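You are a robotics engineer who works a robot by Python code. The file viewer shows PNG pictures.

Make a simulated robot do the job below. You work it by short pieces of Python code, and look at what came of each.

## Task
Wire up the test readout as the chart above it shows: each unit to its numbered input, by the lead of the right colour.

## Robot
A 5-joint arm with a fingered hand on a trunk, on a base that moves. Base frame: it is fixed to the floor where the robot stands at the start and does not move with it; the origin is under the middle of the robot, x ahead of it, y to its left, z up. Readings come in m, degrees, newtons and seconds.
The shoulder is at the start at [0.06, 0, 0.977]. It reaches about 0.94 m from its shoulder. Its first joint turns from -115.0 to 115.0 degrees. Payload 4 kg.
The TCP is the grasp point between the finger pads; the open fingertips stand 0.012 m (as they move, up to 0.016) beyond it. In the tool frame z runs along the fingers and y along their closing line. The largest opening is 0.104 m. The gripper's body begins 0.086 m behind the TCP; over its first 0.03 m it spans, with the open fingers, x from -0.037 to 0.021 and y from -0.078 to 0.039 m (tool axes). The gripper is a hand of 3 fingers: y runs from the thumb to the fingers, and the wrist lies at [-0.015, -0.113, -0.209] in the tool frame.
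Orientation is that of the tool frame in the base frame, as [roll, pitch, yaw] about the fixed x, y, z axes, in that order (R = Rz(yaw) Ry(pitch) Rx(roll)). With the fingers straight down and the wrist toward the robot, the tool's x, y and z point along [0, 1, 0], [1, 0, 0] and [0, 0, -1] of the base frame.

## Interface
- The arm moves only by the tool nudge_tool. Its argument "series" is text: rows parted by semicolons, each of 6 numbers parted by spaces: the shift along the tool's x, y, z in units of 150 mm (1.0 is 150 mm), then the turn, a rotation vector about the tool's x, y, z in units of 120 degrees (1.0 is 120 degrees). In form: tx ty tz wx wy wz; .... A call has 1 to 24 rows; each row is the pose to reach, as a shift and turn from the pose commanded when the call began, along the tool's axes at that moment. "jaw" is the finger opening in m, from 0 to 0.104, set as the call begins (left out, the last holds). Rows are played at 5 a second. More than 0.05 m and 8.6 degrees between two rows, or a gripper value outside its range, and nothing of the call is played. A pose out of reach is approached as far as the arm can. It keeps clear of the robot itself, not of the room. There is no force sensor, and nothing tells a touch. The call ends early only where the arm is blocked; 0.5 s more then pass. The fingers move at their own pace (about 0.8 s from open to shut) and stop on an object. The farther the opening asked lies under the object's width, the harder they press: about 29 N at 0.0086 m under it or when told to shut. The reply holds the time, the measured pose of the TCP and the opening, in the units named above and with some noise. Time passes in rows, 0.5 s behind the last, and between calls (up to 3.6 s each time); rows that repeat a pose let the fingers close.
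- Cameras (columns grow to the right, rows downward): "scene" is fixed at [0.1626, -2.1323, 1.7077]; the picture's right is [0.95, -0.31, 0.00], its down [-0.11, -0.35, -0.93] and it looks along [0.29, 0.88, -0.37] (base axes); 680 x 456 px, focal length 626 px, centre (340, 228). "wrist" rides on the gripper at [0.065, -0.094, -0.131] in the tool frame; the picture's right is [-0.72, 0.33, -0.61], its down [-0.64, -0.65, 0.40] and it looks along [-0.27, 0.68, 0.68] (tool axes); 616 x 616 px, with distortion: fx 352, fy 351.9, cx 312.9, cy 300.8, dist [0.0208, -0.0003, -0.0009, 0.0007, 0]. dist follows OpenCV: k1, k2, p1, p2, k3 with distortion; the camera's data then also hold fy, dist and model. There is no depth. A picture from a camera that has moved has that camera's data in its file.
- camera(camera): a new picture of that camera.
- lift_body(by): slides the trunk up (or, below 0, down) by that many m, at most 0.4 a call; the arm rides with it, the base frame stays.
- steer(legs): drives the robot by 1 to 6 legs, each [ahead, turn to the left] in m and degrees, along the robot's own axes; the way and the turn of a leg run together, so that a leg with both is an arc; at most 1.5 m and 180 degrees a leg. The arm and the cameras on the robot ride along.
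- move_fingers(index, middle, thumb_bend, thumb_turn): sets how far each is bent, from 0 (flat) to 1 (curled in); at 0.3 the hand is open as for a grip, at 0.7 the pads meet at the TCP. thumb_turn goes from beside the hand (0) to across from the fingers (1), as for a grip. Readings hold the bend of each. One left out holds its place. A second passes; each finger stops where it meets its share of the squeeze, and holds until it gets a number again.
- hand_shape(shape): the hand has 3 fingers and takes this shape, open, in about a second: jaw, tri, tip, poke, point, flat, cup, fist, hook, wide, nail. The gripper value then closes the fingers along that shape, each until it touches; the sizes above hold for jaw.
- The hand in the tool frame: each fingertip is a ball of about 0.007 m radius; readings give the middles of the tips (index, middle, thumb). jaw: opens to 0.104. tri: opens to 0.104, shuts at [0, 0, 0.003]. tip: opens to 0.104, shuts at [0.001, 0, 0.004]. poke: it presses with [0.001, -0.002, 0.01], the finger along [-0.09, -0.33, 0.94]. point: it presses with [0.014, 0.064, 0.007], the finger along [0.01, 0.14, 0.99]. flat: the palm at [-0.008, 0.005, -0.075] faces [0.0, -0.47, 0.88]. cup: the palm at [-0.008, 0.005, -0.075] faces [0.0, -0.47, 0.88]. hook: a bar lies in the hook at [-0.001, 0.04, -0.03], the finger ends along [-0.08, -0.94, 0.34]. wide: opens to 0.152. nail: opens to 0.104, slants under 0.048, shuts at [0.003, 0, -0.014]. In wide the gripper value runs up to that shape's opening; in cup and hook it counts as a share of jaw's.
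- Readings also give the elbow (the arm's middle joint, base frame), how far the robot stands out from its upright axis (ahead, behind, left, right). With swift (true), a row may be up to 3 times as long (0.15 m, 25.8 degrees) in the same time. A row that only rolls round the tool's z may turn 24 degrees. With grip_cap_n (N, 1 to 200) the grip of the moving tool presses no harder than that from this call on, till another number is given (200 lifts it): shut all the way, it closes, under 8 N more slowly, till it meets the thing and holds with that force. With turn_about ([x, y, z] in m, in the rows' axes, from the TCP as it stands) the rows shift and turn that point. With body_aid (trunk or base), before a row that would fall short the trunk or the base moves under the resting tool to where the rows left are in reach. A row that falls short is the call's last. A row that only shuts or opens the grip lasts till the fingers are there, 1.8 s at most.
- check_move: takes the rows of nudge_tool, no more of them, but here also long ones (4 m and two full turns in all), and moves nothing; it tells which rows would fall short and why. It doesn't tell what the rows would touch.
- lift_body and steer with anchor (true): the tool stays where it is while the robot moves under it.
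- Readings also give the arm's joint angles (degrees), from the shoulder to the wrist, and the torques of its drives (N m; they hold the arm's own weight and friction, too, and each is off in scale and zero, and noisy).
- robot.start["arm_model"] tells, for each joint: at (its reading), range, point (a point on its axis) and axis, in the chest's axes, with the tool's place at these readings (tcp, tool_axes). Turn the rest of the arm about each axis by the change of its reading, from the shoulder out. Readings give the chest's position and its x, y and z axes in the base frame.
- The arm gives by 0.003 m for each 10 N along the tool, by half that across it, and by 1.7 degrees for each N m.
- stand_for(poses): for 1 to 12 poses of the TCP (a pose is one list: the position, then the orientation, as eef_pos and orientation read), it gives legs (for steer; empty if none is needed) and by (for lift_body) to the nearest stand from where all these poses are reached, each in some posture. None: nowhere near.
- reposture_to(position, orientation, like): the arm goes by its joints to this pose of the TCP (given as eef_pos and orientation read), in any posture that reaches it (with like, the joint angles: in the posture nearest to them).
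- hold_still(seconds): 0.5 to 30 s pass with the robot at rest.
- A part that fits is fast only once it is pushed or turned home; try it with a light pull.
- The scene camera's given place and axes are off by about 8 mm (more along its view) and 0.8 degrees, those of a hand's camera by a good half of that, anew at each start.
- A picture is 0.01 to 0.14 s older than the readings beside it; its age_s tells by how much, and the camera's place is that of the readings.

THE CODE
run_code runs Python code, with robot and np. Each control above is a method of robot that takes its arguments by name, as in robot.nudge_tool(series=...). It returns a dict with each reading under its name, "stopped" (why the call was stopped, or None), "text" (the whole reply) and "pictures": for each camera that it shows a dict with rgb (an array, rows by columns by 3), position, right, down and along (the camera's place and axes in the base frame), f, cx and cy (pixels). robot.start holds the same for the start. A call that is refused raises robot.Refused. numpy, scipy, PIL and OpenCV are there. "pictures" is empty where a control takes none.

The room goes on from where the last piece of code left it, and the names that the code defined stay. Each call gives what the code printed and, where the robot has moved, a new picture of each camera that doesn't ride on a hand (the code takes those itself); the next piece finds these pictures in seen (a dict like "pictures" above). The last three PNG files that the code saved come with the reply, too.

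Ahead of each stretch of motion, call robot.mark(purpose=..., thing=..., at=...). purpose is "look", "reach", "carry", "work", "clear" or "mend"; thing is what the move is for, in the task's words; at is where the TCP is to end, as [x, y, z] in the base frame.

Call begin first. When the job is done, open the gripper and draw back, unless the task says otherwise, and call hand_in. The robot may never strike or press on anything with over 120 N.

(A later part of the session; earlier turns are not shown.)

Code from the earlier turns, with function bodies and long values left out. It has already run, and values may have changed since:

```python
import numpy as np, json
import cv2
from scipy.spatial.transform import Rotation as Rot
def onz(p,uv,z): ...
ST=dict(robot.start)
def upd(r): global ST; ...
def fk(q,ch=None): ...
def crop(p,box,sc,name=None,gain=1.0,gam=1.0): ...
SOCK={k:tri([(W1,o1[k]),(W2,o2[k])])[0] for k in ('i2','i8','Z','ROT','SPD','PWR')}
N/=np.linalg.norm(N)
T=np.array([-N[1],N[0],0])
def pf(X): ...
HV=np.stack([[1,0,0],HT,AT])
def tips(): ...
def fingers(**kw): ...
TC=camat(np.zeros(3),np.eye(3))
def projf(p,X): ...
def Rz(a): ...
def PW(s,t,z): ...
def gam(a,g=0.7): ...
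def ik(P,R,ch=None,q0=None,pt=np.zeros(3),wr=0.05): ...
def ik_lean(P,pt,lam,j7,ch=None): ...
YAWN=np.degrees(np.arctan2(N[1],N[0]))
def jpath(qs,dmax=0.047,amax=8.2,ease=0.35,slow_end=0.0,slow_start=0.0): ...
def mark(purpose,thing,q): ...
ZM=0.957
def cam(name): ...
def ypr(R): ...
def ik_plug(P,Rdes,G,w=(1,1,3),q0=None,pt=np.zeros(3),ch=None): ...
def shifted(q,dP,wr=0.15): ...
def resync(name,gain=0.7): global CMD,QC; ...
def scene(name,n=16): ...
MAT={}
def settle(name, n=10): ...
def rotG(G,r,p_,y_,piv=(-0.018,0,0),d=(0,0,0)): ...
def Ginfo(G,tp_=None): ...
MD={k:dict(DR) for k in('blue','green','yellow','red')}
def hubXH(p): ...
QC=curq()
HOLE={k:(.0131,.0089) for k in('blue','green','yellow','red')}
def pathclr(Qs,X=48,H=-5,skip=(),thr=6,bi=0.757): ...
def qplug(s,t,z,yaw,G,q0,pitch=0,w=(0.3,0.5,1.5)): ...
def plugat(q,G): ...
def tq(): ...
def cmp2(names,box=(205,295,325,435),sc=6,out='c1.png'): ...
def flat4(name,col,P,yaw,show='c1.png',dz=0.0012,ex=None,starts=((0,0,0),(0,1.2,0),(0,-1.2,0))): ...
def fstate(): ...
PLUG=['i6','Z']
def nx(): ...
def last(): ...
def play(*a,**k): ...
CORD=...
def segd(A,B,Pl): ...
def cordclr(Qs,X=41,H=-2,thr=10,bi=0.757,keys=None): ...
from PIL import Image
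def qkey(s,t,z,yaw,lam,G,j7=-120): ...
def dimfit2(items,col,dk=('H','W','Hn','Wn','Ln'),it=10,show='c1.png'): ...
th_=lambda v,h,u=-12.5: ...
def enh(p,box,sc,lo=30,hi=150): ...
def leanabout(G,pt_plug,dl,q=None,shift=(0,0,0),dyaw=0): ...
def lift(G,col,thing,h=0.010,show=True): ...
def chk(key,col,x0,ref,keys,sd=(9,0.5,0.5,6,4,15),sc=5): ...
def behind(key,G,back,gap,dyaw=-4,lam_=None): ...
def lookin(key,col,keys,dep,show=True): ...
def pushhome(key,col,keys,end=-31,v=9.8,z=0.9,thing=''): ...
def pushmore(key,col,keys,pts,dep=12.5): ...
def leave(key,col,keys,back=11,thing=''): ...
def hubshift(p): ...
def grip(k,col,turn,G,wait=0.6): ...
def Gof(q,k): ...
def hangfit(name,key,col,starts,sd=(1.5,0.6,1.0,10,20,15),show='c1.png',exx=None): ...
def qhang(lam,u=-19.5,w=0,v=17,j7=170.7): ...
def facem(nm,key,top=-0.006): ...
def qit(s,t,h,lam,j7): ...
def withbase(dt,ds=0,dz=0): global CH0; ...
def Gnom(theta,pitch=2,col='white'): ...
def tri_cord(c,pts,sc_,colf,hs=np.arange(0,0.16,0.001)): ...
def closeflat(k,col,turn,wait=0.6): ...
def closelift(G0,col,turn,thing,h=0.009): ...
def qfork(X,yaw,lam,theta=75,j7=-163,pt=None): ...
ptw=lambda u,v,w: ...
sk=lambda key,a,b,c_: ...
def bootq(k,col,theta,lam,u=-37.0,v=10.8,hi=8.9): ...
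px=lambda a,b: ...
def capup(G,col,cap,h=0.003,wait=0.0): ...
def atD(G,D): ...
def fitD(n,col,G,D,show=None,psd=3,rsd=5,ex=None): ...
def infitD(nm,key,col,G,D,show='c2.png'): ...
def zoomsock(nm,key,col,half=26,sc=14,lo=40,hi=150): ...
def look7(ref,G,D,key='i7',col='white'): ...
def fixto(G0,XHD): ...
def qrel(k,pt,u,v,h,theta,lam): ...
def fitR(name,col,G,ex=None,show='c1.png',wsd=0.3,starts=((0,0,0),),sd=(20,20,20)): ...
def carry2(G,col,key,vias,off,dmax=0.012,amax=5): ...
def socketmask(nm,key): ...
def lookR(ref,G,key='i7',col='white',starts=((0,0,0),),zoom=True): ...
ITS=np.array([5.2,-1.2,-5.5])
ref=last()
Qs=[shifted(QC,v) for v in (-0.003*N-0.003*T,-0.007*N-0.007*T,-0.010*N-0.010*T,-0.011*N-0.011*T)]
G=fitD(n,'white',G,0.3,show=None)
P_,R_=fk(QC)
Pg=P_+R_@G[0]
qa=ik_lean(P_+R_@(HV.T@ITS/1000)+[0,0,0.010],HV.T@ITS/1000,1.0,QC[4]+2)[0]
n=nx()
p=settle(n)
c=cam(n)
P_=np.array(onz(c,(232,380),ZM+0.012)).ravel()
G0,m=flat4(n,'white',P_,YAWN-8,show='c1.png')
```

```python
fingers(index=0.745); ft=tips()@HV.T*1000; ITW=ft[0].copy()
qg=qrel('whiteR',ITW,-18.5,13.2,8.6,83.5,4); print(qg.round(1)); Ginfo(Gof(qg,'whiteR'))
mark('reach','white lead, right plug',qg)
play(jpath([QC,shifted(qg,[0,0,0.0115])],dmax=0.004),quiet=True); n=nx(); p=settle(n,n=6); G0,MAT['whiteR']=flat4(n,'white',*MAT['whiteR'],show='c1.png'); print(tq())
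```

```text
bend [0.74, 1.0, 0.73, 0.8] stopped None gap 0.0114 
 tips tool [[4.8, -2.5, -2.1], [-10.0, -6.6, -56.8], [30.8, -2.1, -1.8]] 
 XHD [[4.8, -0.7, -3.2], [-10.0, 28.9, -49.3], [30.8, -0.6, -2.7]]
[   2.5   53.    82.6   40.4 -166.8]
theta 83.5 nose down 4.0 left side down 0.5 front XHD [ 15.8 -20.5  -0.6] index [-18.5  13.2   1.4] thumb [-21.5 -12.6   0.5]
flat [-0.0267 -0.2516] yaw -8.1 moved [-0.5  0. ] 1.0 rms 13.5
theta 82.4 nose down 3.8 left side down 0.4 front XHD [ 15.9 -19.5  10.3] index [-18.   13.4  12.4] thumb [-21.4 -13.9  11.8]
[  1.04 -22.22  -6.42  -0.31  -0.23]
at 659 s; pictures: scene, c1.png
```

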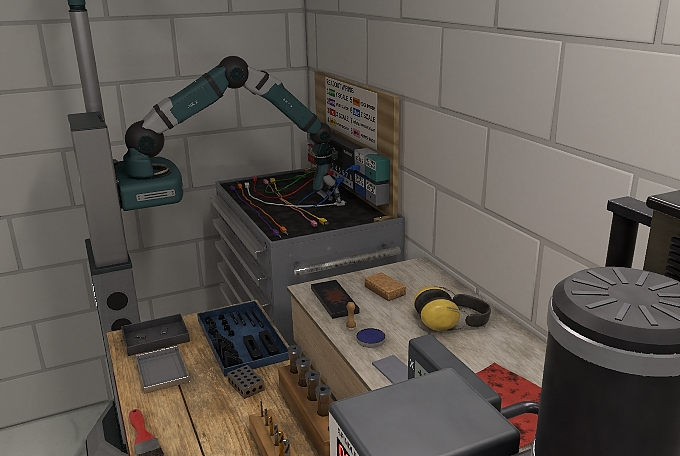

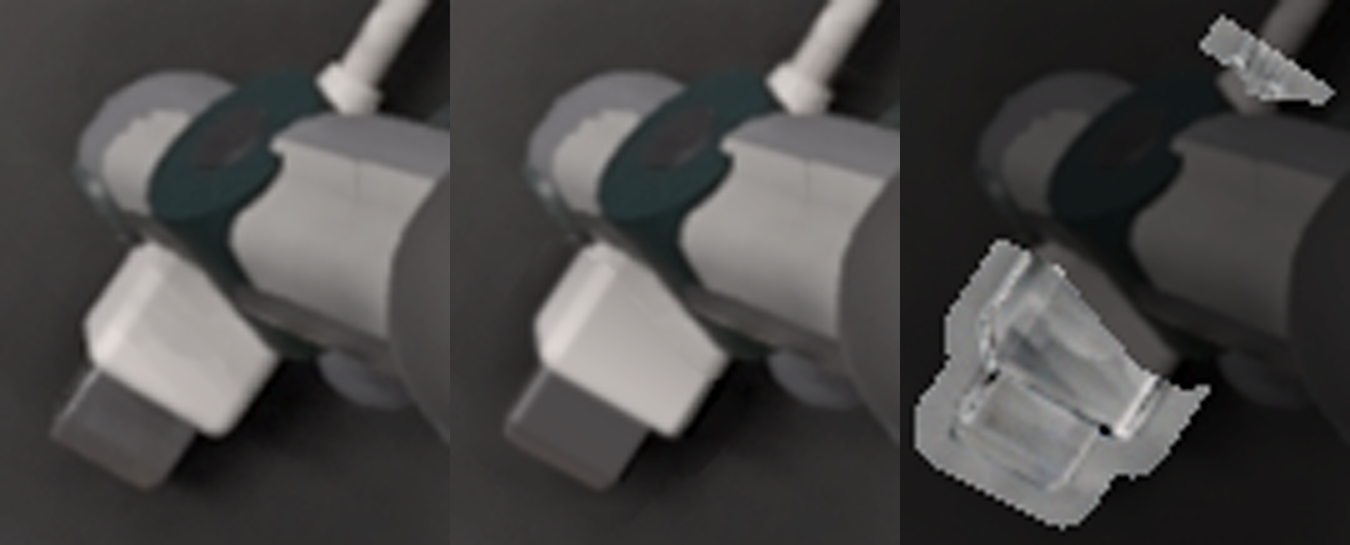

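```python
ref=last(); resync(ref)
Qs=[shifted(QC,[0,0,-h_/1000]) for h_ in (2.5,4.5,6.5,8.5,10.5,12)]
play(Qs); print(tq(),fstate()); n=nx(); p=settle(n,n=6); G1,m=flat4(n,'white',*MAT['whiteR'],show=None); print(hubXH(p)); cmp2([ref,n],box=(195,290,345,435),sc=4)
```

```text
t 660.5 rows 6 stopped None | err mm [ 0.2 -0.6  2.7] deg [-0.   -0.06  0.07] | q [   2.6   52.9   82.5   40.7 -166.8] gap 0.0145
[  2.47 -17.68  -4.15   0.06  -0.13] ([0.73, 1.0, 0.77, 0.78], [[6.5, 1.8, 0.4], [35.0, 2.4, -2.3]])
flat [-0.0267 -0.2532] yaw -8.6 moved [ 0.2 -1.5] -0.5 rms 12.4
theta 83.0 nose down 3.9 left side down 0.4 front XHD [ 16.8 -20.    1.3] index [-20.4  12.9  -0.4] thumb [-24.6 -15.3   1.9]
[34.3 -0.2]
at 661 s; pictures: scene, c1.png
```

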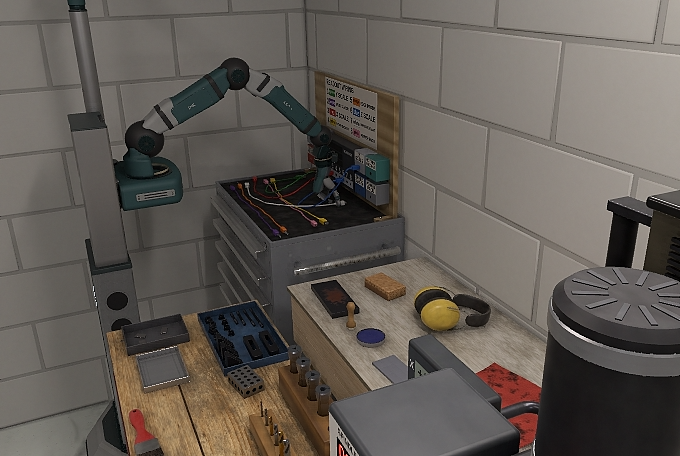

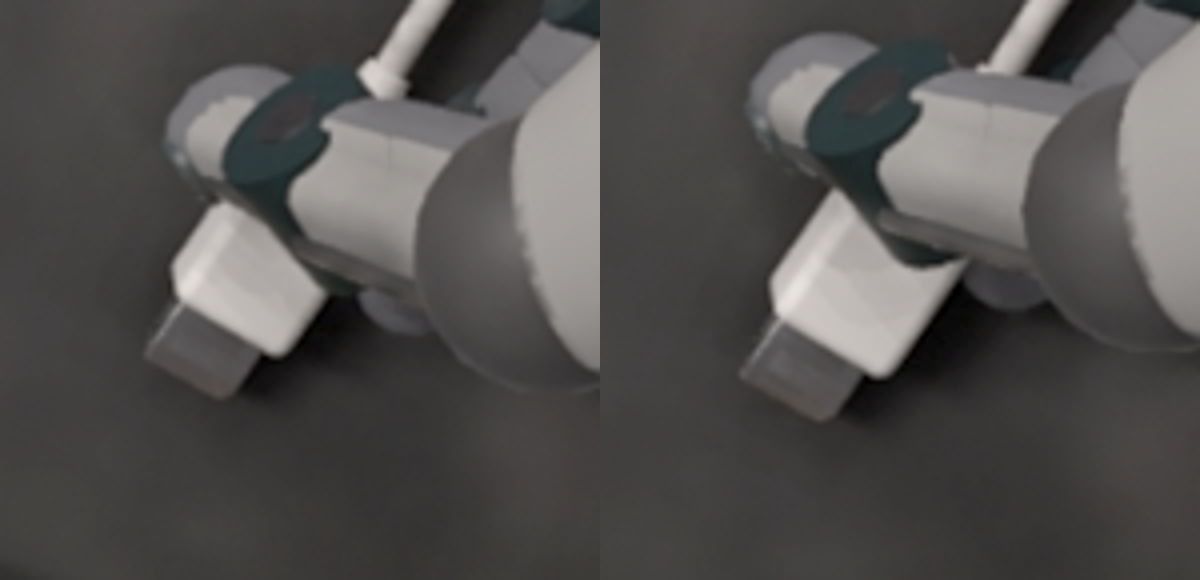

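```python
ref=last(); D0=(HV@G1[0])[2]*1000
Qs=[shifted(QC,[0,0,h_/1000]) for h_ in (2,4.5,8,13)]
mark('carry','white lead, right plug',Qs[-1]); play(Qs); print(tq(),fstate()); n=nx(); p=settle(n); print(hubXH(p))
G=fitD(n,'white',G1,D0,show=None); cmp2([ref,n],box=(195,280,345,425),sc=4)
```

```text
t 661.7 rows 4 stopped None | err mm [-0.4 -1.  -0.9] deg [0.   0.04 0.07] | q [   2.6   51.7   82.9   41.6 -166.8] gap 0.0161
[  0.86 -22.62  -6.84  -0.27  -0.17] ([0.75, 1.0, 0.73, 0.8], [[4.6, -3.1, -6.0], [35.8, -0.2, -6.4]])
settled after 2
[34.7 -4.2]
fit3 [-3.4 -0.3  0.  -1.  -2.  -5.4] sd [0.1 0.1 0.1 1.  0.9 0.3] rms 16.54 [(np.float64(16.58), [2.6, 0.2, -4.6]), (np.float64(16.63), [3.3, -2.4, -4.9])]
theta 88.4 nose down 1.9 left side down 1.8 front XHD [ 19.2 -16.8   0.4] index [-13.5  14.8   6.4] thumb [-17.3 -16.3   5.7]
at 662 s; pictures: scene, c1.png
```

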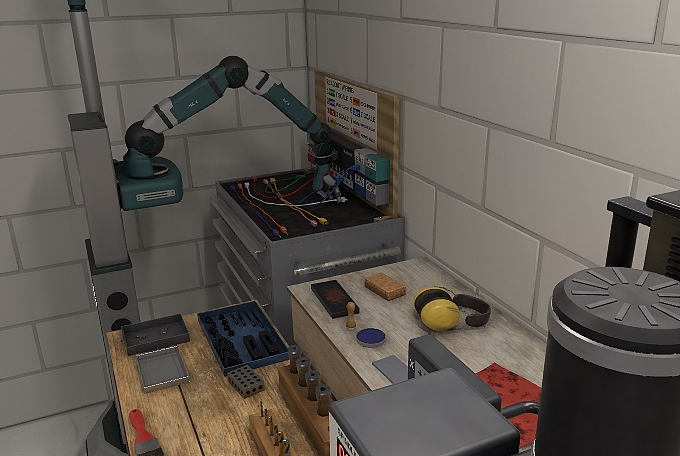

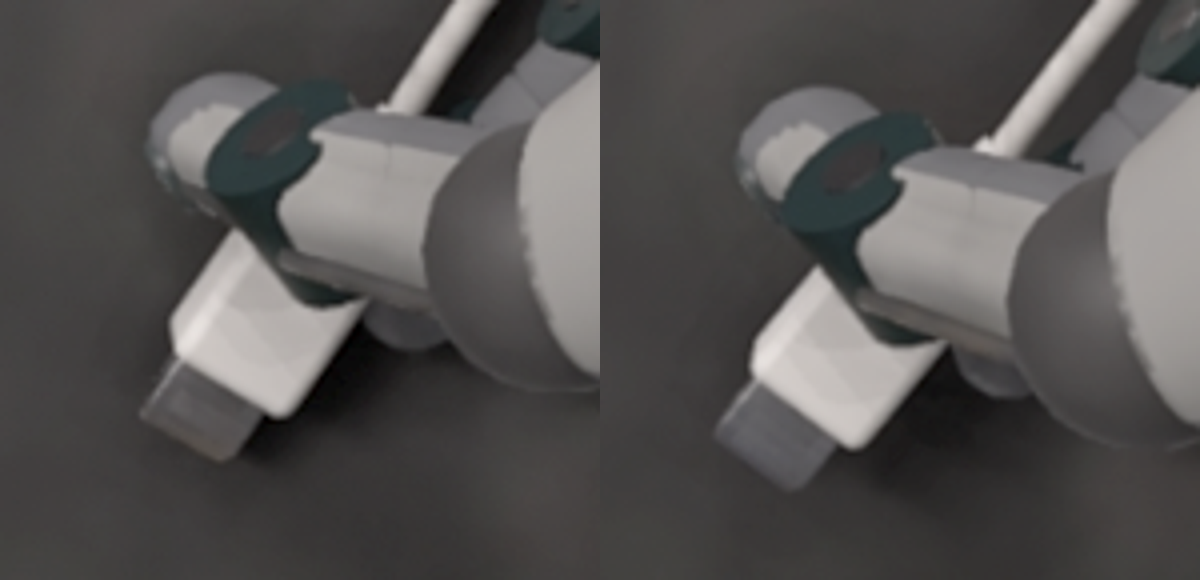

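```python
n=last()
for d_ in ((3,0,0),(5,-1,0)):
    Gx=fitD(n,'white',rotG(G1,0,2,-4,d=d_),-1.5,show='c2.png',psd=6,rsd=8)
G=Gx; resync(n); print(plugat(QC,G))
```

```text
fit3 [ 1.   1.2 -0.   8.6  3.   0.1] sd [0.1 0.1 0.1 0.4 0.8 0.2] rms 12.45 [(np.float64(12.45), [8.7, 2.6, 0.0]), (np.float64(12.46), [8.9, 2.3, -0.0])]
theta 86.9 nose down 8.9 left side down -7.9 front XHD [ 17.4 -23.3  -0.4] index [-20.1  14.1   0.6] thumb [-24.7 -16.7   4.6]
fit3 [-1.   2.1 -0.   8.7  3.1  0.2] sd [0.1 0.1 0.1 0.4 0.8 0.3] rms 12.33 [(np.float64(12.33), [8.6, 3.1, 0.1]), (np.float64(12.35), [8.7, 1.9, -0.2])]
theta 86.9 nose down 9.0 left side down -7.9 front XHD [ 17.4 -23.3  -0.6] index [-20.   14.1   0.3] thumb [-24.7 -16.7   4.4]
(array([-0.0246, -0.2542,  0.9787]), array([-12.5,   5.2,   8.7]))
at 662 s; pictures: c2.png
```

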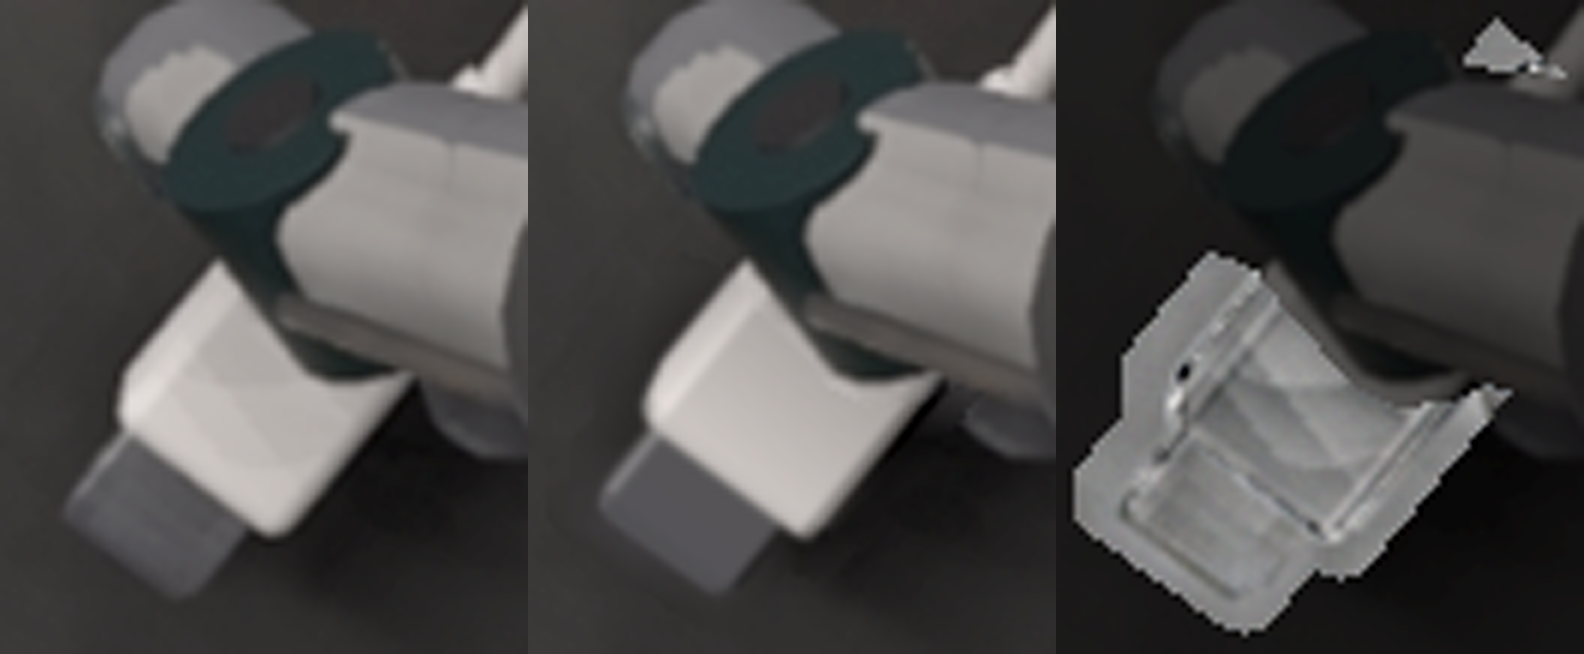

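```python
qs=[QC]
for v in [(-.045,-.252,.990,-14),(-.10,-.245,.998,-24),(-.17,-.255,.998,-45),(-.225,-.295,.990,-70),(-.243,-.335,.978,-84),(-.245,-.340,ZM+0.0072+0.002,-85)]:
    q,e=qplug(*v,G,qs[-1],pitch=3,w=(0.01,0.5,1.5)); qs.append(q); print(v,q.round(1),e)
Qs=jpath(qs,dmax=0.022,slow_start=0.008,slow_end=0.005,amax=7); print(len(Qs),pathclr(Qs,35,-2,skip=('whiteR',),thr=8,bi=0.75),cordclr(Qs,35,-2,thr=8))
print({k_:(pf(v[0]).round(3).tolist(),round(v[1]-YAWN)) for k_,v in MAT.items()})
```

```text
(-0.045, -0.252, 0.99, -14) [   2.2   47.    90.7   36.2 -164.9] [9.3 0.  0. ]
(-0.1, -0.245, 0.998, -24) [   0.8   40.2  102.5   30.8 -153.3] [10.7  0.   0. ]
(-0.17, -0.255, 0.998, -45) [   1.    34.   114.6   23.  -132.1] [14.  0.  0.]
(-0.225, -0.295, 0.99, -70) [   6.2   30.7  123.8   11.6 -111.6] [20.7  0.   0. ]
(-0.243, -0.335, 0.978, -84) [  12.    31.3  127.6    0.7 -102.7] [27.7  0.   0. ]
(-0.245, -0.34, np.float64(0.9690856788517513), -85) [  12.7   32.7  127.6   -1.1 -102.3] [28.1  0.   0. ]
16 [(-5.4, 'th1', 'mat', 15), (8.0, 'idx1', 'mat', 15)] [(6.8, 'mid3', 'blue i6', 0), (7.6, 'mid2', 'blue i6', 2)]
{'yellowL': ([-0.166, 0.126, 0.966], 89), 'pinkL': ([-0.196, 0.122, 0.966], 91), 'redL': ([-0.226, 0.166, 0.967], 84), 'whiteL': ([-0.249, 0.168, 0.967], 72), 'orangeL': ([-0.301, 0.115, 0.966], 90), 'purpleL': ([-0.333, 0.104, 0.966], 90), 'yellowR': ([-0.159, -0.397, 0.967], -86), 'pinkR': ([-0.195, -0.402, 0.967], -90), 'orangeR': ([-0.3, -0.408, 0.967], -90), 'purpleR': ([-0.33, -0.42, 0.966], -90), 'greenL': ([-0.047, 0.101, 0.967], 1), 'whiteR': ([-0.027, -0.252, 0.967], -8)}
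at 662 s; pictures: none, as the robot has not moved
```

```python
qs=[QC]
for v in [(-.045,-.252,.988,-14,3),(-.10,-.245,.995,-24,1),(-.17,-.255,.995,-45,0),(-.225,-.295,.987,-70,0),(-.243,-.335,.974,-84,0),(-.245,-.340,ZM+0.0068,-85,0)]:
    q=qkey(*v,G,qs[-1][4]); qs.append(q); print(v,q.round(1))
Qs=jpath(qs,dmax=0.022,slow_start=0.008,slow_end=0.005,amax=7); print(len(Qs),pathclr(Qs,35,-8,skip=('whiteR',),thr=8,bi=0.757),cordclr(Qs,35,-2,thr=8))
mark('carry','white lead, right plug',Qs[-1]); play(Qs); print(tq(),fstate())
n=nx(); p=settle(n,n=5); Image.fromarray(gam(p['rgb'],0.7)).save('c1.png')
```

```text
(-0.045, -0.252, 0.988, -14, 3) [   2.3   48.4   87.4   41.2 -164.9]
(-0.1, -0.245, 0.995, -24, 1) [   0.9   42.5   97.3   39.2 -153.6]
(-0.17, -0.255, 0.995, -45, 0) [   1.    37.4  107.4   35.2 -132.7]
(-0.225, -0.295, 0.987, -70, 0) [   6.1   35.9  112.4   31.7 -112.9]
(-0.243, -0.335, 0.974, -84, 0) [  11.9   38.1  111.2   30.6 -104.7]
(-0.245, -0.34, np.float64(0.9666856788517514), -85, 0) [  12.6   39.2  111.    29.8 -104.4]
15 [(4.6, 'th1', 'mat', 14), (4.8, 'idx1', 'mat', 14), (6.2, 'idx2', 'mat', 14)] [(6.7, 'mid3', 'blue i6', 2), (7.5, 'mid2', 'blue i6', 2)]
t 665.2 rows 15 stopped None | err mm [ 0.2 -0.3  0.3] deg [-0.1  -0.26  0.06] | q [  12.7   39.   111.2   29.5 -104.5] gap 0.016
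[  0.6  -18.9   -4.66  -0.3   -0.19] ([0.75, 1.0, 0.75, 0.8], [[4.6, -3.1, -6.0], [34.7, -1.1, -6.1]])
settled after 2
at 665 s; pictures: scene, c1.png
```

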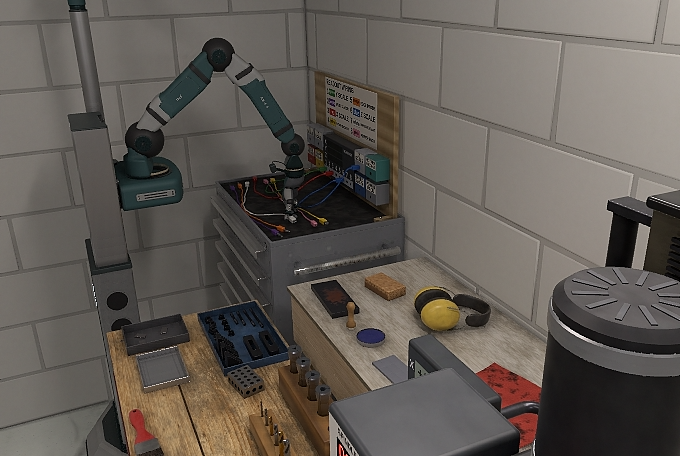

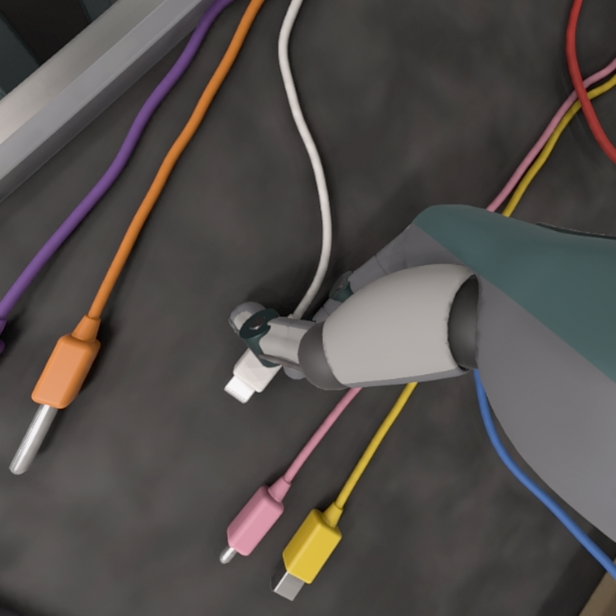

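```python
Qs=[shifted(QC,v) for v in (-0.006*T,-0.012*T+[0,0,-0.001],-0.016*T+[0,0,-0.002])]; play(Qs,quiet=True)
mark('clear','white lead, right plug',shifted(QC,[0,0,0.06])); fingers(index=0.757,thumb_bend=0.715,thumb_turn=0.66)
P_,R_=fk(QC); Pg=P_+R_@G[0]
play(jpath([QC,shifted(QC,[0,0,0.012]),shifted(QC,[0,0,0.07])],dmax=0.025)); n=nx(); p=settle(n)
def flatM(n,col,P,yaw,show='c1.png',us=(-4,0,4,8)):
    import io,contextlib
    best=None
    for u in us:
        buf=io.StringIO()
        with contextlib.redirect_stdout(buf): G_,m_=flat4(n,col,P+Rz(yaw)@[u/1000,0,0],yaw,show=None,starts=((0,0,0),))
        r_=float(buf.getvalue().split('rms ')[1].split()[0])
        if best is None or r_<best[0]: best=(r_,m_)
    return flat4(n,col,*best[1],show=show)
G0,m=flatM(n,'white',Pg,YAWN-83); MAT['whiteR']=m; Image.fromarray(gam(p['rgb'],0.7)).save('c2.png')
```

```text
bend [0.75, 1.0, 0.75, 0.74] stopped None gap 0.0225 
 tips tool [[4.7, -4.9, -3.8], [-10.0, -6.6, -56.8], [42.5, -8.1, -4.3]] 
 XHD [[4.7, -1.6, -6.0], [-10.0, 28.9, -49.3], [42.5, -3.9, -8.3]]
t 668.5 rows 4 stopped None | err mm [0.4 0.1 2. ] deg [-0.05 -0.3   0.16] | q [  14.6   30.5  110.8   38.4 -106.5] gap 0.0216
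flat [-0.2397 -0.3593] yaw -64.6 moved [-0.  0.] -0.0 rms 17.9
theta 66.7 nose down 0.2 left side down 0.3 front XHD [ 13.5 -27.1  68.6] index [-21.5  18.1  74.2] thumb [-32.6 -17.4  74.8]
at 669 s; pictures: scene, c1.png, c2.png
```

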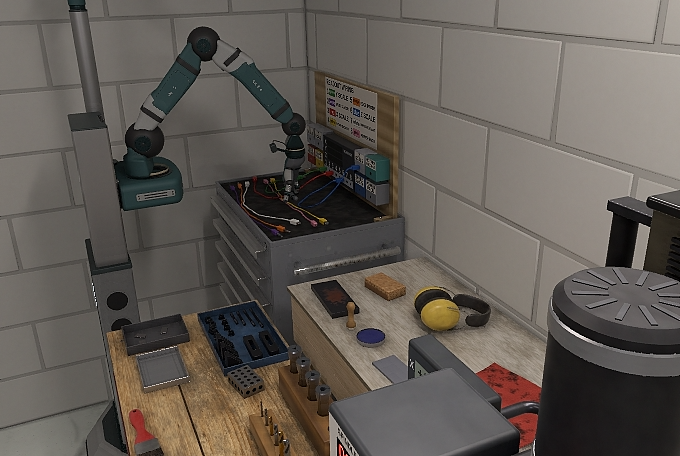

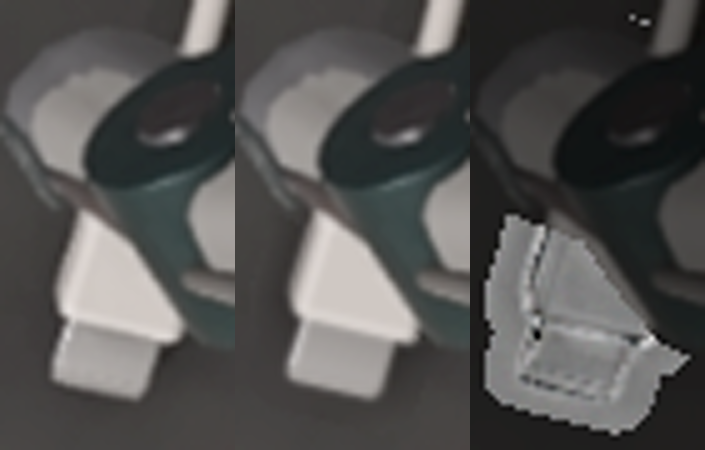

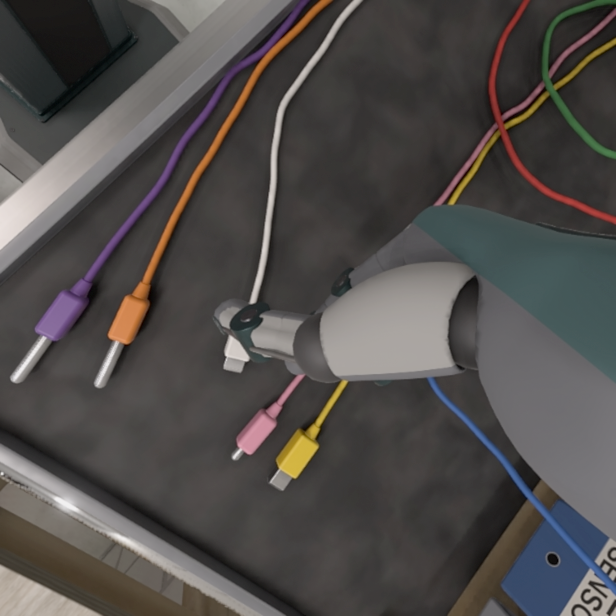

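```python
mark('reach','white lead, right plug',QC)
r=upd(robot.hand_shape(shape='tip')); print(r['bend'],r['finger_gap'],(tips()*1000).round(1).tolist())
play([shifted(QC,[0,0,-0.001])],jaw=0.030,cap=200,hold=3,quiet=True); print(ST['bend'],ST['finger_gap'],(tips()*1000).round(1).tolist())
n=nx(); p=settle(n); TIP30=n
def Gpinch(side,phi,u=-19,w=0.0,roll=0.0,zc=0.006):
    "side +1: thumb on the plug's left, -1: thumb on its right; roll: plug turned about its axis toward the diagonal"
    ph=np.radians(phi); y=np.array([0,-side,0.]); z=np.array([np.sin(ph),0,-np.cos(ph)]); x=np.cross(y,z); M=np.stack([x,y,z],1)   # tool axes in plug frame
    M=Rot.from_euler('x',side*roll,degrees=True).as_matrix()@M; R=M.T
    return np.array([0.002,0,zc])-R@np.array([u,0,w])/1000,R
def wire(im,c,G,col,color=(0,255,255)):
    d=MD[col]
    for (a,b,W,H) in ((-d['L'],0,d['W'],d['H']),(0,d['Ln'],d['Wn'],d['Hn'])):
        V=np.array([[u,v*W/2,w*H/2] for u in (a,b) for v,w in ((-1,-1),(1,-1),(1,1),(-1,1))]); uv=projf(c,G[0]+V@G[1].T)
        for i,j in ((0,1),(1,2),(2,3),(3,0),(4,5),(5,6),(6,7),(7,4),(0,4),(1,5),(2,6),(3,7)): cv2.line(im,tuple(np.round(uv[i]*2).astype(int)),tuple(np.round(uv[j]*2).astype(int)),color,1,cv2.LINE_AA)
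ims=[]
for side,phi in ((1,40),(-1,20),(-1,40)):
    im=cv2.resize(gam(p['rgb'],0.7),None,fx=2,fy=2,interpolation=cv2.INTER_CUBIC); wire(im,TC,Gpinch(side,phi,roll=31),'white'); ims.append(im[440:940,380:880])
Image.fromarray(np.hstack(ims)).save('c1.png'); Image.fromarray(gam(p['rgb'],0.7)).save('c2.png')
```

```text
[0.32, 0.94, 0.32, 0.95] 0.0945 [[-0.3, 57.5, 2.4], [-8.1, -5.5, -48.5], [4.0, -58.8, 1.6]]
[0.57, 0.93, 0.57, 1.0] 0.0331 [[0.3, 22.9, 4.2], [-8.5, -4.0, -48.2], [0.0, -25.5, 3.9]]
at 671 s; pictures: scene, c1.png, c2.png
```

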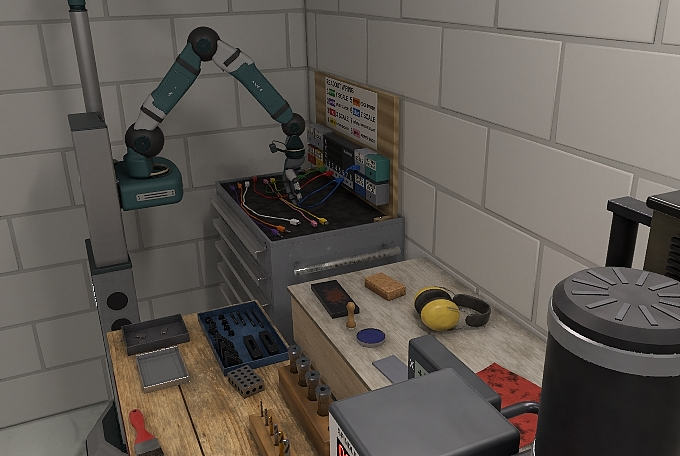

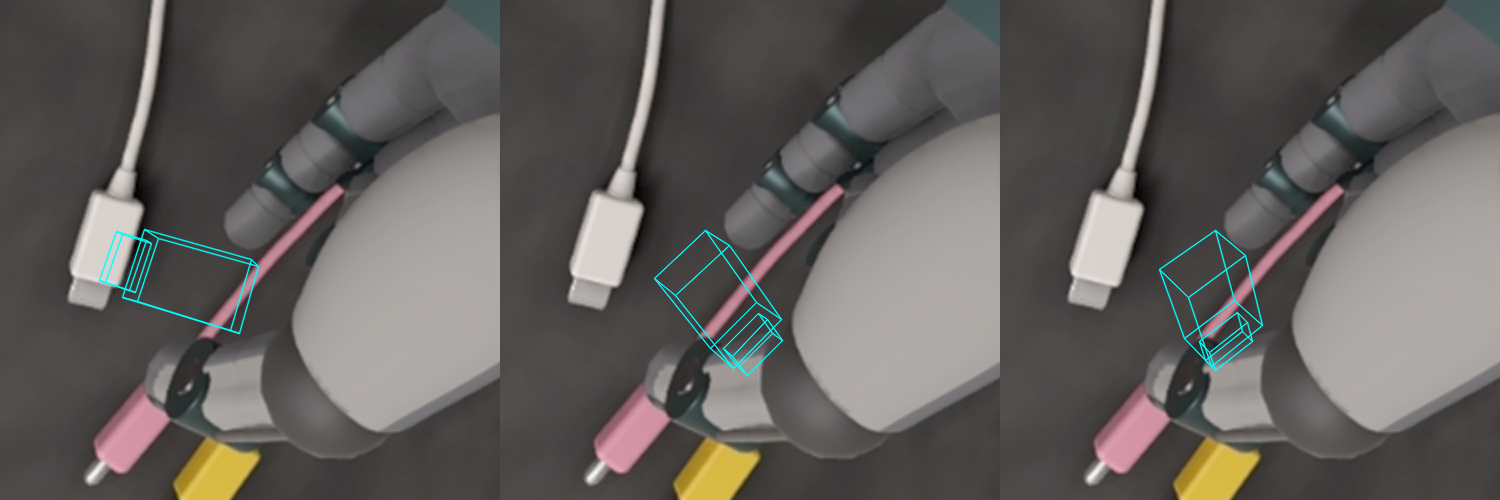

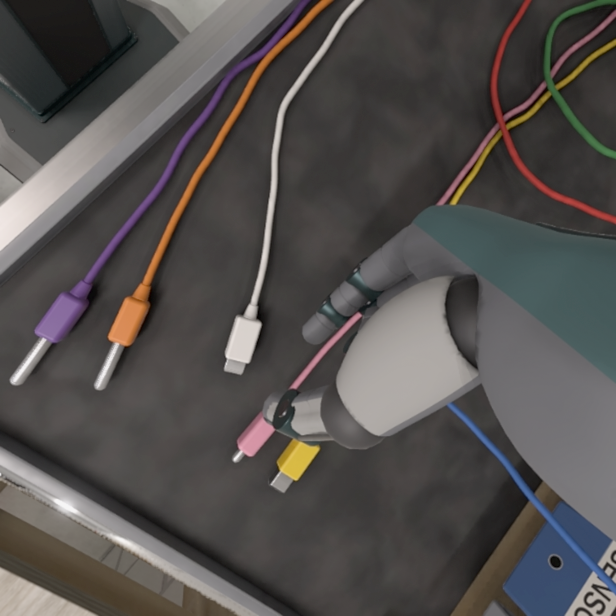

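```python
def rayx(uv,x):
    X=np.array([[x,y,z] for y in np.arange(-.12,.12,.0005) for z in np.arange(-.13,.02,.0005)]); d=np.linalg.norm(projf(TC,X)-uv,axis=1); return (X[d.argmin()]*1000).round(1)
print(rayx((313,331),0.0003),rayx((332,316),0.003),rayx((364,288),0.007),rayx((410,245),0.011),'| thumb',rayx((280,407),0.0),rayx((291,411),0.0),rayx((347,412),0.0))
```

```text
[ 0.3 24.   6. ] [  3.   23.  -13.5] [  7.   24.  -39.5] [ 11.  28. -68.] | thumb [  0.  -24.5   4.5] [  0.  -29.   -7.5] [  0.  -37.5 -45.5]
at 671 s; pictures: none, as the robot has not moved
```

```python
def pcaps(yi=23.,yt=-25.):
    a=(yi-23); b=(yt+25); H_=lambda X:np.array(X,float)@HV
    o=[('idx1',(0.3,yi,4.2),(3,23+.72*a,-13),7.2),('idx2',(3,23+.72*a,-13),(7,24+.35*a,-39),8.3),('idx3',(7,24+.35*a,-39),(11,27,-72),9.5),
       ('th1',(0,yt,4),(0,-28+.8*b,-15),7.8),('th2',(0,-28+.8*b,-15),(0,-37+.45*b,-48),9.8),('th3',(0,-37+.45*b,-48),(0,-40,-95),15),
       ('mid1',(-8.5,-4,-48),(-11,-6,-30),7.5),('mid2',(-11,-6,-30),(-15,19,-33),8.5),('mid3',(-15,19,-33),(-18,28,-75),9.5),
       ('palmI',H_((10,70,-52)),H_((3,35,-115)),14),('palmM',H_((-18,75,-52)),H_((-22,38,-115)),15),('flange',H_((-15,35,-140)),H_((-15,35,-200)),33),('wrist',H_((-15,35,-235)),H_((-15,35,-236)),46),('cam',H_((62,4,-172)),H_((64,4,-180)),16),('stalk',H_((15,25,-155)),H_((55,8,-168)),6)]
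    return [(n_,np.array(A,float)/1000,np.array(B,float)/1000,r_/1000) for n_,A,B,r_ in o]
def boxd(X,c_,R_,half):
    d=np.abs((X-c_)@R_)-half; return np.linalg.norm(np.maximum(d,0),axis=1)+np.minimum(d.max(1),0)
COLOF={'i1':'green','i2':'purple','i3':'red','i4':'yellow','i5':'orange','i6':'blue','i7':'white','i8':'pink','Y':'green','SPD':'purple','X':'red','ROT':'yellow','EDG':'orange','Z':'blue','HND':'white','PWR':'pink'}
def obstacles(skip=()):
    RN=Rz(YAWN); B=lambda s0,s1,t0,t1,z0,z1:(PW((s0+s1)/2,(t0+t1)/2,(z0+z1)/2),RN,np.array([s1-s0,t1-t0,z1-z0])/2)
    o={'mat':B(-.37,.1,-.48,.19,ZM-.05,ZM),'panel':B(0,.1,-.45,.165,ZM+.035,1.165),'board':B(.065,.1,-.47,.18,ZM,1.40),'rimL':B(-.37,.1,.18,.19,ZM-.05,ZM+.012),'rimR':B(-.37,.1,-.484,-.474,ZM-.05,ZM+.012),'rimF':B(-.373,-.363,-.48,.19,ZM-.05,ZM+.012),'wall':B(-1.5,.2,.339,.5,0,2)}
    for k in PLUG: d=MD[COLOF[k]]; o['in '+k]=(SOCK[k]-N*d['L']/2,RN,np.array([d['L'],d['W'],d['H']])/2)
    for k,(P_,y_) in MAT.items(): d=MD[k[:-1]]; o[k]=(P_+Rz(y_)@[(d['Ln']-d['L'])/2,0,0],Rz(y_),np.array([d['L']+d['Ln'],d['W'],d['H']])/2)
    return {k:v for k,v in o.items() if k not in skip}
def pclr(Qs,yi=23.,yt=-25.,skip=(),thr=6,G=None,col=None):
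    ob=obstacles(skip); w={}; caps=pcaps(yi,yt)
    if G is not None: d=MD[col]; caps=caps+[('plug',G[0]+G[1]@[-d['L']+.006,0,0],G[0]+G[1]@[-.004,0,0],0.008),('nose',G[0],G[0]+G[1]@[d['Ln']-.003,0,0],0.003)]
    for i,q in enumerate(Qs):
        P,R=fk(q)
        for nm,A,B,r in caps:
            A_,B_=P+R@A,P+R@B; X=A_+np.linspace(0,1,7)[:,None]*(B_-A_)
            ds={k:(boxd(X,*v).min()-r)*1000 for k,v in ob.items()}
            for k,Pl in CORD.items(): ds['~'+k]=(segd(A_,B_,Pl)-r)*1000-2.3
            for k,d in ds.items():
                if d<thr and k not in skip and ((nm,k) not in w or d<w[(nm,k)][0]): w[(nm,k)]=(round(float(d),1),i)
    return sorted([(v[0],k[0],k[1],v[1]) for k,v in w.items()])
def Gpinch(side,phi,u=-19,w=0.0,roll=0.0,yc=-1.0):
    "side +1: thumb on the plug's left, -1: on its right; roll: plug turned about its axis toward the diagonal hold"
    ph=np.radians(phi); y=np.array([0,-side,0.]); z=np.array([np.sin(ph),0,-np.cos(ph)]); x=np.cross(y,z); M=np.stack([x,y,z],1)
    M=Rot.from_euler('x',side*roll,degrees=True).as_matrix()@M; R=M.T
    return np.array([0.0003,yc/1000,0.0042])-R@np.array([u,0,w])/1000,R
def qpick(P,yaw,side,u=-17,h=7.8,phi=None,q0=None,yc=-1.0):
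    "pinch over a plug on the mat; the lower tip's middle at height h"
    G=Gpinch(side,30 if phi is None else phi,u,0,yc=yc); X=np.array([P[0],P[1],ZM+h/1000])+Rz(yaw)@[u/1000,0,0]; q0=[QC[0],40,110,0,side*50] if q0 is None else q0
    for _ in range(2):
        q,e=ik_plug(X,Rz(yaw),G,w=(1,0.002,3) if phi is None else (0.02,1,3),q0=q0,pt=np.array([u/1000,0,0])); R=fk(q)[1]; tilt=np.degrees(np.arcsin(-R[2,1])); X[2]=ZM+h/1000+abs(R[2,1])*0.016; q0=q
    z=Rz(yaw).T@R[:,2]; print('q',q.round(1),'phi %.1f tilt %.1f lam %.1f'%(np.degrees(np.arctan2(z[0],-z[2])),tilt,180-q[1]-q[2]-q[3]),e); return q
MAT['whiteL']=(PW(-.25,.125,ZM+.0072),YAWN+85)
qg=qpick(*MAT['whiteL'],1,q0=[-38,40,110,-10,50]); qg2=qpick(*MAT['whiteL'],1,q0=[-38,40,110,-10,-50])
print(pclr([qg],19,-21,skip=('whiteL',)))
```

```text
q [-31.1  40.6 132.6 -41.4  47.8] phi 33.5 tilt 0.0 lam 48.3 [ 0.  -3.5  0. ]
q [-31.1  40.6 132.6 -41.4  47.8] phi 33.5 tilt 0.0 lam 48.3 [ 0.  -3.5  0. ]
[(0.0, 'th1', 'mat', 0), (0.6, 'idx1', 'mat', 0)]
at 671 s; pictures: none, as the robot has not moved
```

```python
r=robot.camera(camera='scene'); im=r['pictures']['scene']['rgb']
Image.fromarray(im).crop((205,120,405,250)).resize((1200,780),Image.LANCZOS).save('c1.png')
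r=robot.camera(camera='wrist'); Image.fromarray(r['pictures']['wrist']['rgb']).resize((1000,1000),Image.LANCZOS).save('c2.png')
print(MAT); print(MD); print(HOLE); print(QC, pf(fk(QC)[0]))
```

```text
{'yellowL': (array([0.6181, 0.1936, 0.9659]), np.float64(94.73273351532275)), 'pinkL': (array([0.5889, 0.1865, 0.9664]), np.float64(97.22501234049096)), 'redL': (array([0.5543, 0.2273, 0.9669]), np.float64(90.21029790983258)), 'whiteL': (array([0.5349, 0.1839, 0.9671]), np.float64(91.21029790983258)), 'orangeL': (array([0.4854, 0.1689, 0.9664]), np.float64(95.93218047925828)), 'purpleL': (array([0.455 , 0.1539, 0.9664]), np.float64(96.07556476205076)), 'yellowR': (array([ 0.6814, -0.3255,  0.9672]), np.float64(-79.96190035355302)), 'pinkR': (array([ 0.6465, -0.3344,  0.9673]), np.float64(-83.51962247548124)), 'orangeR': (array([ 0.5432, -0.3516,  0.9673]), np.float64(-83.89558847255871)), 'purpleR': (array([ 0.5141, -0.3663,  0.9664]), np.float64(-83.44064261006139)), 'greenL': (array([0.7393, 0.1825, 0.9672]), np.float64(7.136761632048458)), 'whiteR': (array([ 0.5975, -0.2964,  0.9671]), np.float64(-58.393720997116496))}
{'blue': {'L': 0.0282, 'W': 0.0162, 'H': 0.0122, 'Ln': 0.0128, 'Wn': 0.0126, 'Hn': 0.008, 'rr': 0.002, 'rn': 0.001, 'lt': 0.00185, 'tp': 0.0009, 'bv': 0.0004, 'Lb': 0.0088, 'rb0': 0.00415, 'rb1': 0.003, 'rc': 0.0023, 'ch': 0.0012}, 'green': {'L': 0.0282, 'W': 0.0162, 'H': 0.0122, 'Ln': 0.0128, 'Wn': 0.0126, 'Hn': 0.008, 'rr': 0.002, 'rn': 0.001, 'lt': 0.00185, 'tp': 0.0009, 'bv': 0.0004, 'Lb': 0.0088, 'rb0': 0.00415, 'rb1': 0.003, 'rc': 0.0023, 'ch': 0.0012}, 'yellow': {'L': 0.0282, 'W': 0.0162, 'H': 0.0122, 'Ln': 0.0128, 'Wn': 0.0126, 'Hn': 0.008, 'rr': 0.002, 'rn': 0.001, 'lt': 0.00185, 'tp': 0.0009, 'bv': 0.0004, 'Lb': 0.0088, 'rb0': 0.00415, 'rb1': 0.003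, 'rc': 0.0023, 'ch': 0.0012}, 'red': {'L': 0.0282, 'W': 0.0162, 'H': 0.0122, 'Ln': 0.0128, 'Wn': 0.0126, 'Hn': 0.008, 'rr': 0.002, 'rn': 0.001, 'lt': 0.00185, 'tp': 0.0009, 'bv': 0.0004, 'Lb': 0.0088, 'rb0': 0.00415, 'rb1': 0.003, 'rc': 0.0023, 'ch': 0.0012}, 'white': {'L': 0.0283, 'W': 0.0174, 'H': 0.012, 'Ln': 0.0086, 'Wn': 0.0131, 'Hn': 0.0047, 'rr': 0.002, 'rn': 0.0008, 'lt': 0.0015, 'tp': 0.0007, 'bv': 0.0004, 'Lb': 0.0088, 'rb0': 0.004, 'rb1': 0.003, 'rc': 0.0023, 'ch': 0.0012}, 'orange': {'L': 0.028, 'W': 0.0132, 'H': 0.0125, 'Ln': 0.0298, 'Wn': 0.0065, 'Hn': 0.0065, 'rr': 0.0027, 'rn': 0.001, 'lt': 0.002, 'tp': 0.0009, 'bv': 0.0004, 'Lb': 0.0088, 'rb0': 0.0043, 'rb1': 0.0031, 'rc': 0.0023, 'ch': 0.0012, 'round': 1}, 'purple': {'L': 0.028, 'W': 0.0132, 'H': 0.0125, 'Ln': 0.0298, 'Wn': 0.0065, 'Hn': 0.0065, 'rr': 0.0027, 'rn': 0.001, 'lt': 0.002, 'tp': 0.0009, 'bv': 0.0004, 'Lb': 0.0088, 'rb0': 0.0043, 'rb1': 0.0031, 'rc': 0.0023, 'ch': 0.0012, 'round': 1}, 'pink': {'L': 0.028, 'W': 0.0132, 'H': 0.0125, 'Ln': 0.0091, 'Wn': 0.0054, 'Hn': 0.0054, 'rr': 0.0027, 'rn': 0.001, 'lt': 0.002, 'tp': 0.0009, 'bv': 0.0004, 'Lb': 0.0088, 'rb0': 0.0043, 'rb1': 0.0031, 'rc': 0.0023, 'ch': 0.0012, 'round': 1}}
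{'blue': (0.0131, 0.0089), 'green': (0.0131, 0.0089), 'yellow': (0.0131, 0.0089), 'red': (0.0131, 0.0089), 'white': (0.0137, 0.0055), 'pink': (0.0065, 0.0065), 'orange': (0.0073, 0.0073), 'purple': (0.0073, 0.0073)}
[  14.5751   30.8656  110.744    38.3903 -106.3318] [-0.2284 -0.3322  1.0331]
at 671 s; pictures: c1.png, c2.png
```

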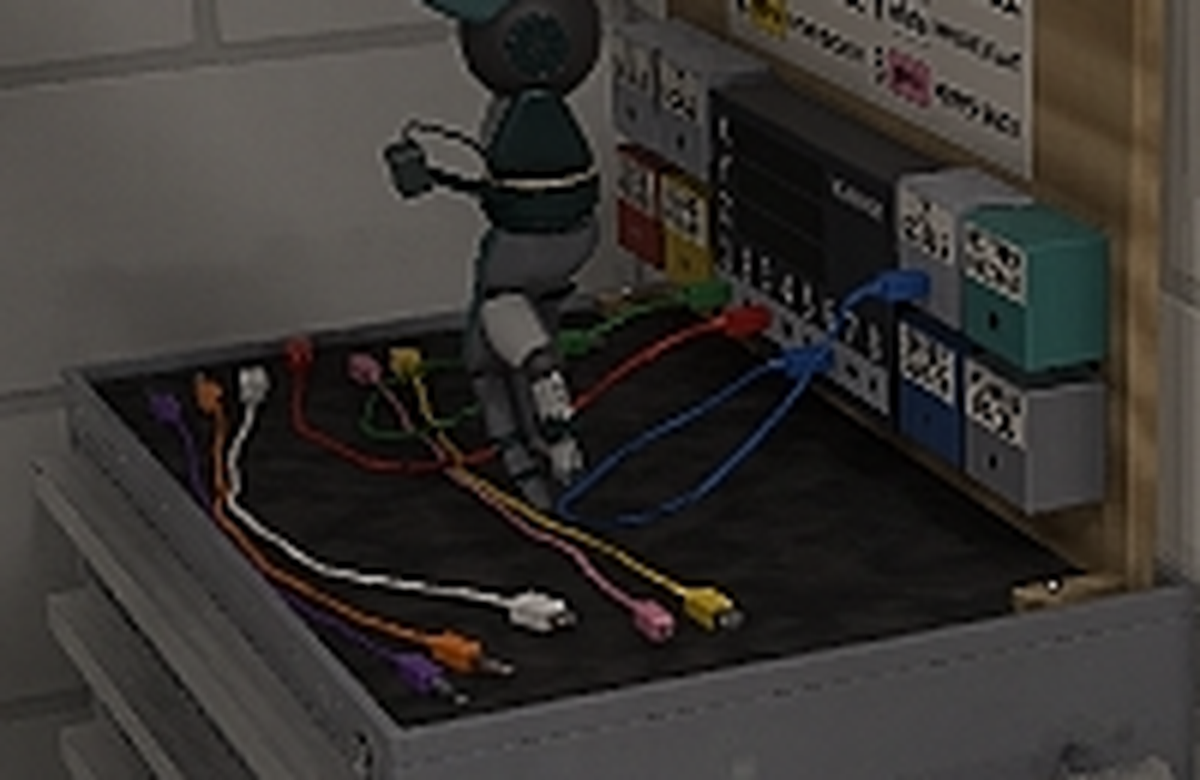

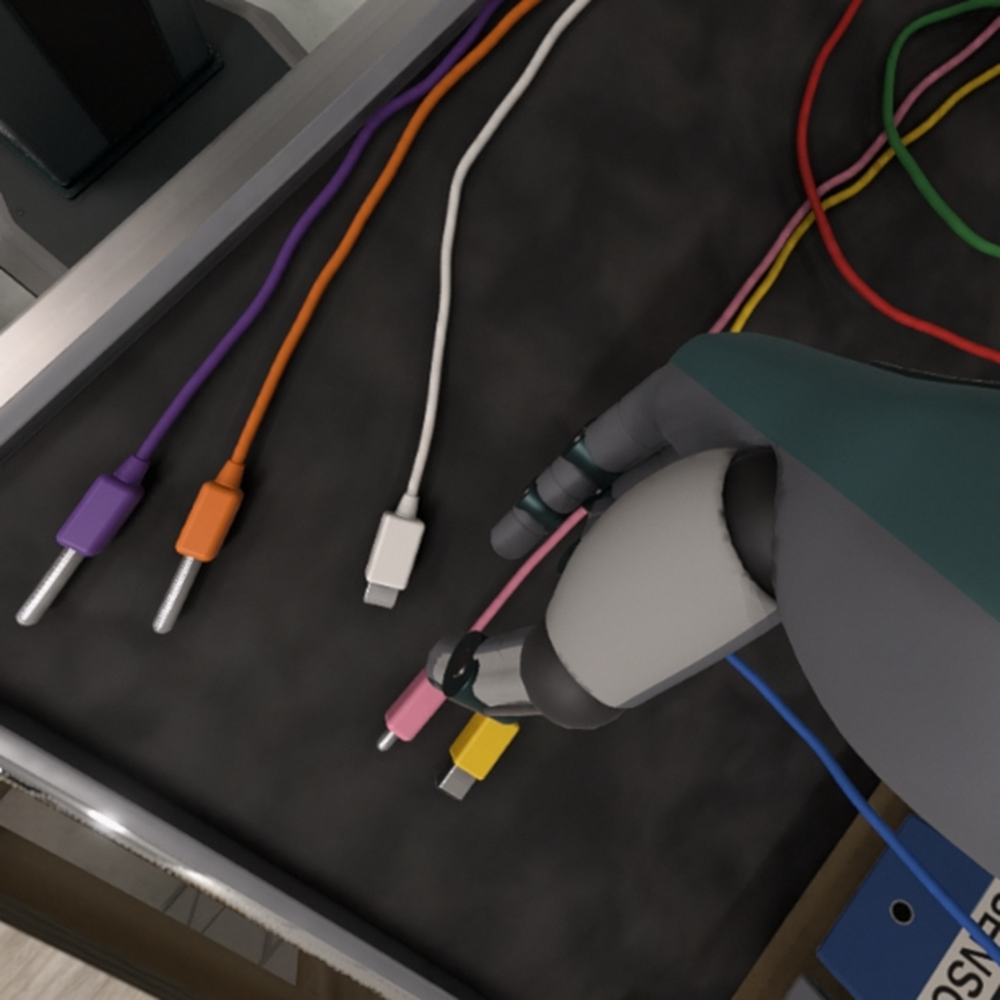

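```python
c=scene('s90')
for nm,uv in dict(white=(255,385),orange=(207,393),purple=(165,408),red=(298,352),pink=(365,368),yellow=(405,360),whiteR=(535,608),pinkR=(652,618)).items():
    print(nm,pf(onz(c,(uv[0]/6+205-.5,uv[1]/6+120-.5),ZM+.007)).round(4))
for k,v in MAT.items(): print(k,pf(v[0]+Rz(v[1])@[-.014,0,0]).round(4))
```

```text
white [-0.2713  0.1     0.9669]
orange [-0.3035  0.0976  0.9669]
purple [-0.3357  0.0797  0.9669]
red [-0.2256  0.1559  0.9669]
pink [-0.1969  0.1028  0.9669]
yellow [-0.1681  0.1076  0.9669]
whiteR [-0.2481 -0.3492  0.9669]
pinkR [-0.1968 -0.3908  0.9669]
yellowL [-0.1666  0.1116  0.9659]
pinkL [-0.1957  0.1077  0.9664]
redL [-0.2275  0.1521  0.9669]
whiteL [-0.2512  0.1111  0.9671]
orangeL [-0.3008  0.1014  0.9664]
purpleL [-0.3327  0.0898  0.9664]
yellowR [-0.1604 -0.3833  0.9672]
pinkR [-0.1952 -0.3884  0.9673]
orangeR [-0.2996 -0.3943  0.9673]
purpleR [-0.3302 -0.4058  0.9664]
greenL [-0.0609  0.1012  0.9672]
whiteR [-0.2457 -0.3467  0.9671]
at 671 s; pictures: none, as the robot has not moved
```

```python
MAT['whiteL']=(PW(-.2695,.118,ZM+.0072),YAWN+85)
qp=qpick(*MAT['whiteL'],1,q0=[-38,40,110,-10,50])
Pp,Rp=fk(qp); print(pf(Pp), ypr(Rz(YAWN).T@Rp))
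qa=ik(Pp-Rp[:,2]*0.02+[0,0,0.028],Rp,q0=qp,wr=0.03)[0]; print(qa.round(1),pf(fk(qa)[0]))
qm=(np.array(QC)+qa)/2; Pm_,Rm_=fk(qm); print(qm.round(1),pf(Pm_))
qm=shifted(qm,[0,0,ZM+.115-Pm_[2]]); print(qm.round(1),pf(fk(qm)[0]))
Qs=jpath([QC,qm,qa],slow_end=0.012); print(len(Qs),pclr(Qs,thr=15))
print(np.array([pf(fk(q)[0]) for q in Qs]).round(3))
```

```text
q [-31.6  40.  136.3 -45.   48.5] phi 34.2 tilt 0.0 lam 48.7 [ 0.  -4.2  0. ]
[-0.2702  0.0984  0.971 ] [  85.   -34.2 -180. ]
[-30.5  30.6 139.9 -39.2  47.8] [-0.2712  0.0872  1.0155]
[ -8.   30.7 125.3  -0.4 -29.3] [-0.2139 -0.124   0.9844]
[ -8.   17.5 124.9  13.2 -29.3] [-0.2139 -0.124   1.0749]
17 []
[[-0.226 -0.32   1.042]
 [-0.221 -0.295  1.057]
 [-0.218 -0.269  1.068]
 [-0.215 -0.241  1.075]
 [-0.213 -0.213  1.08 ]
 [-0.212 -0.185  1.081]
 [-0.212 -0.155  1.079]
 [-0.214 -0.125  1.075]
 [-0.217 -0.096  1.069]
 [-0.22  -0.066  1.062]
 [-0.223 -0.037  1.055]
 [-0.228 -0.01   1.047]
 [-0.235  0.017  1.039]
 [-0.243  0.042  1.032]
 [-0.255  0.064  1.024]
 [-0.267  0.082  1.017]
 [-0.271  0.087  1.016]]
at 671 s; pictures: none, as the robot has not moved
```

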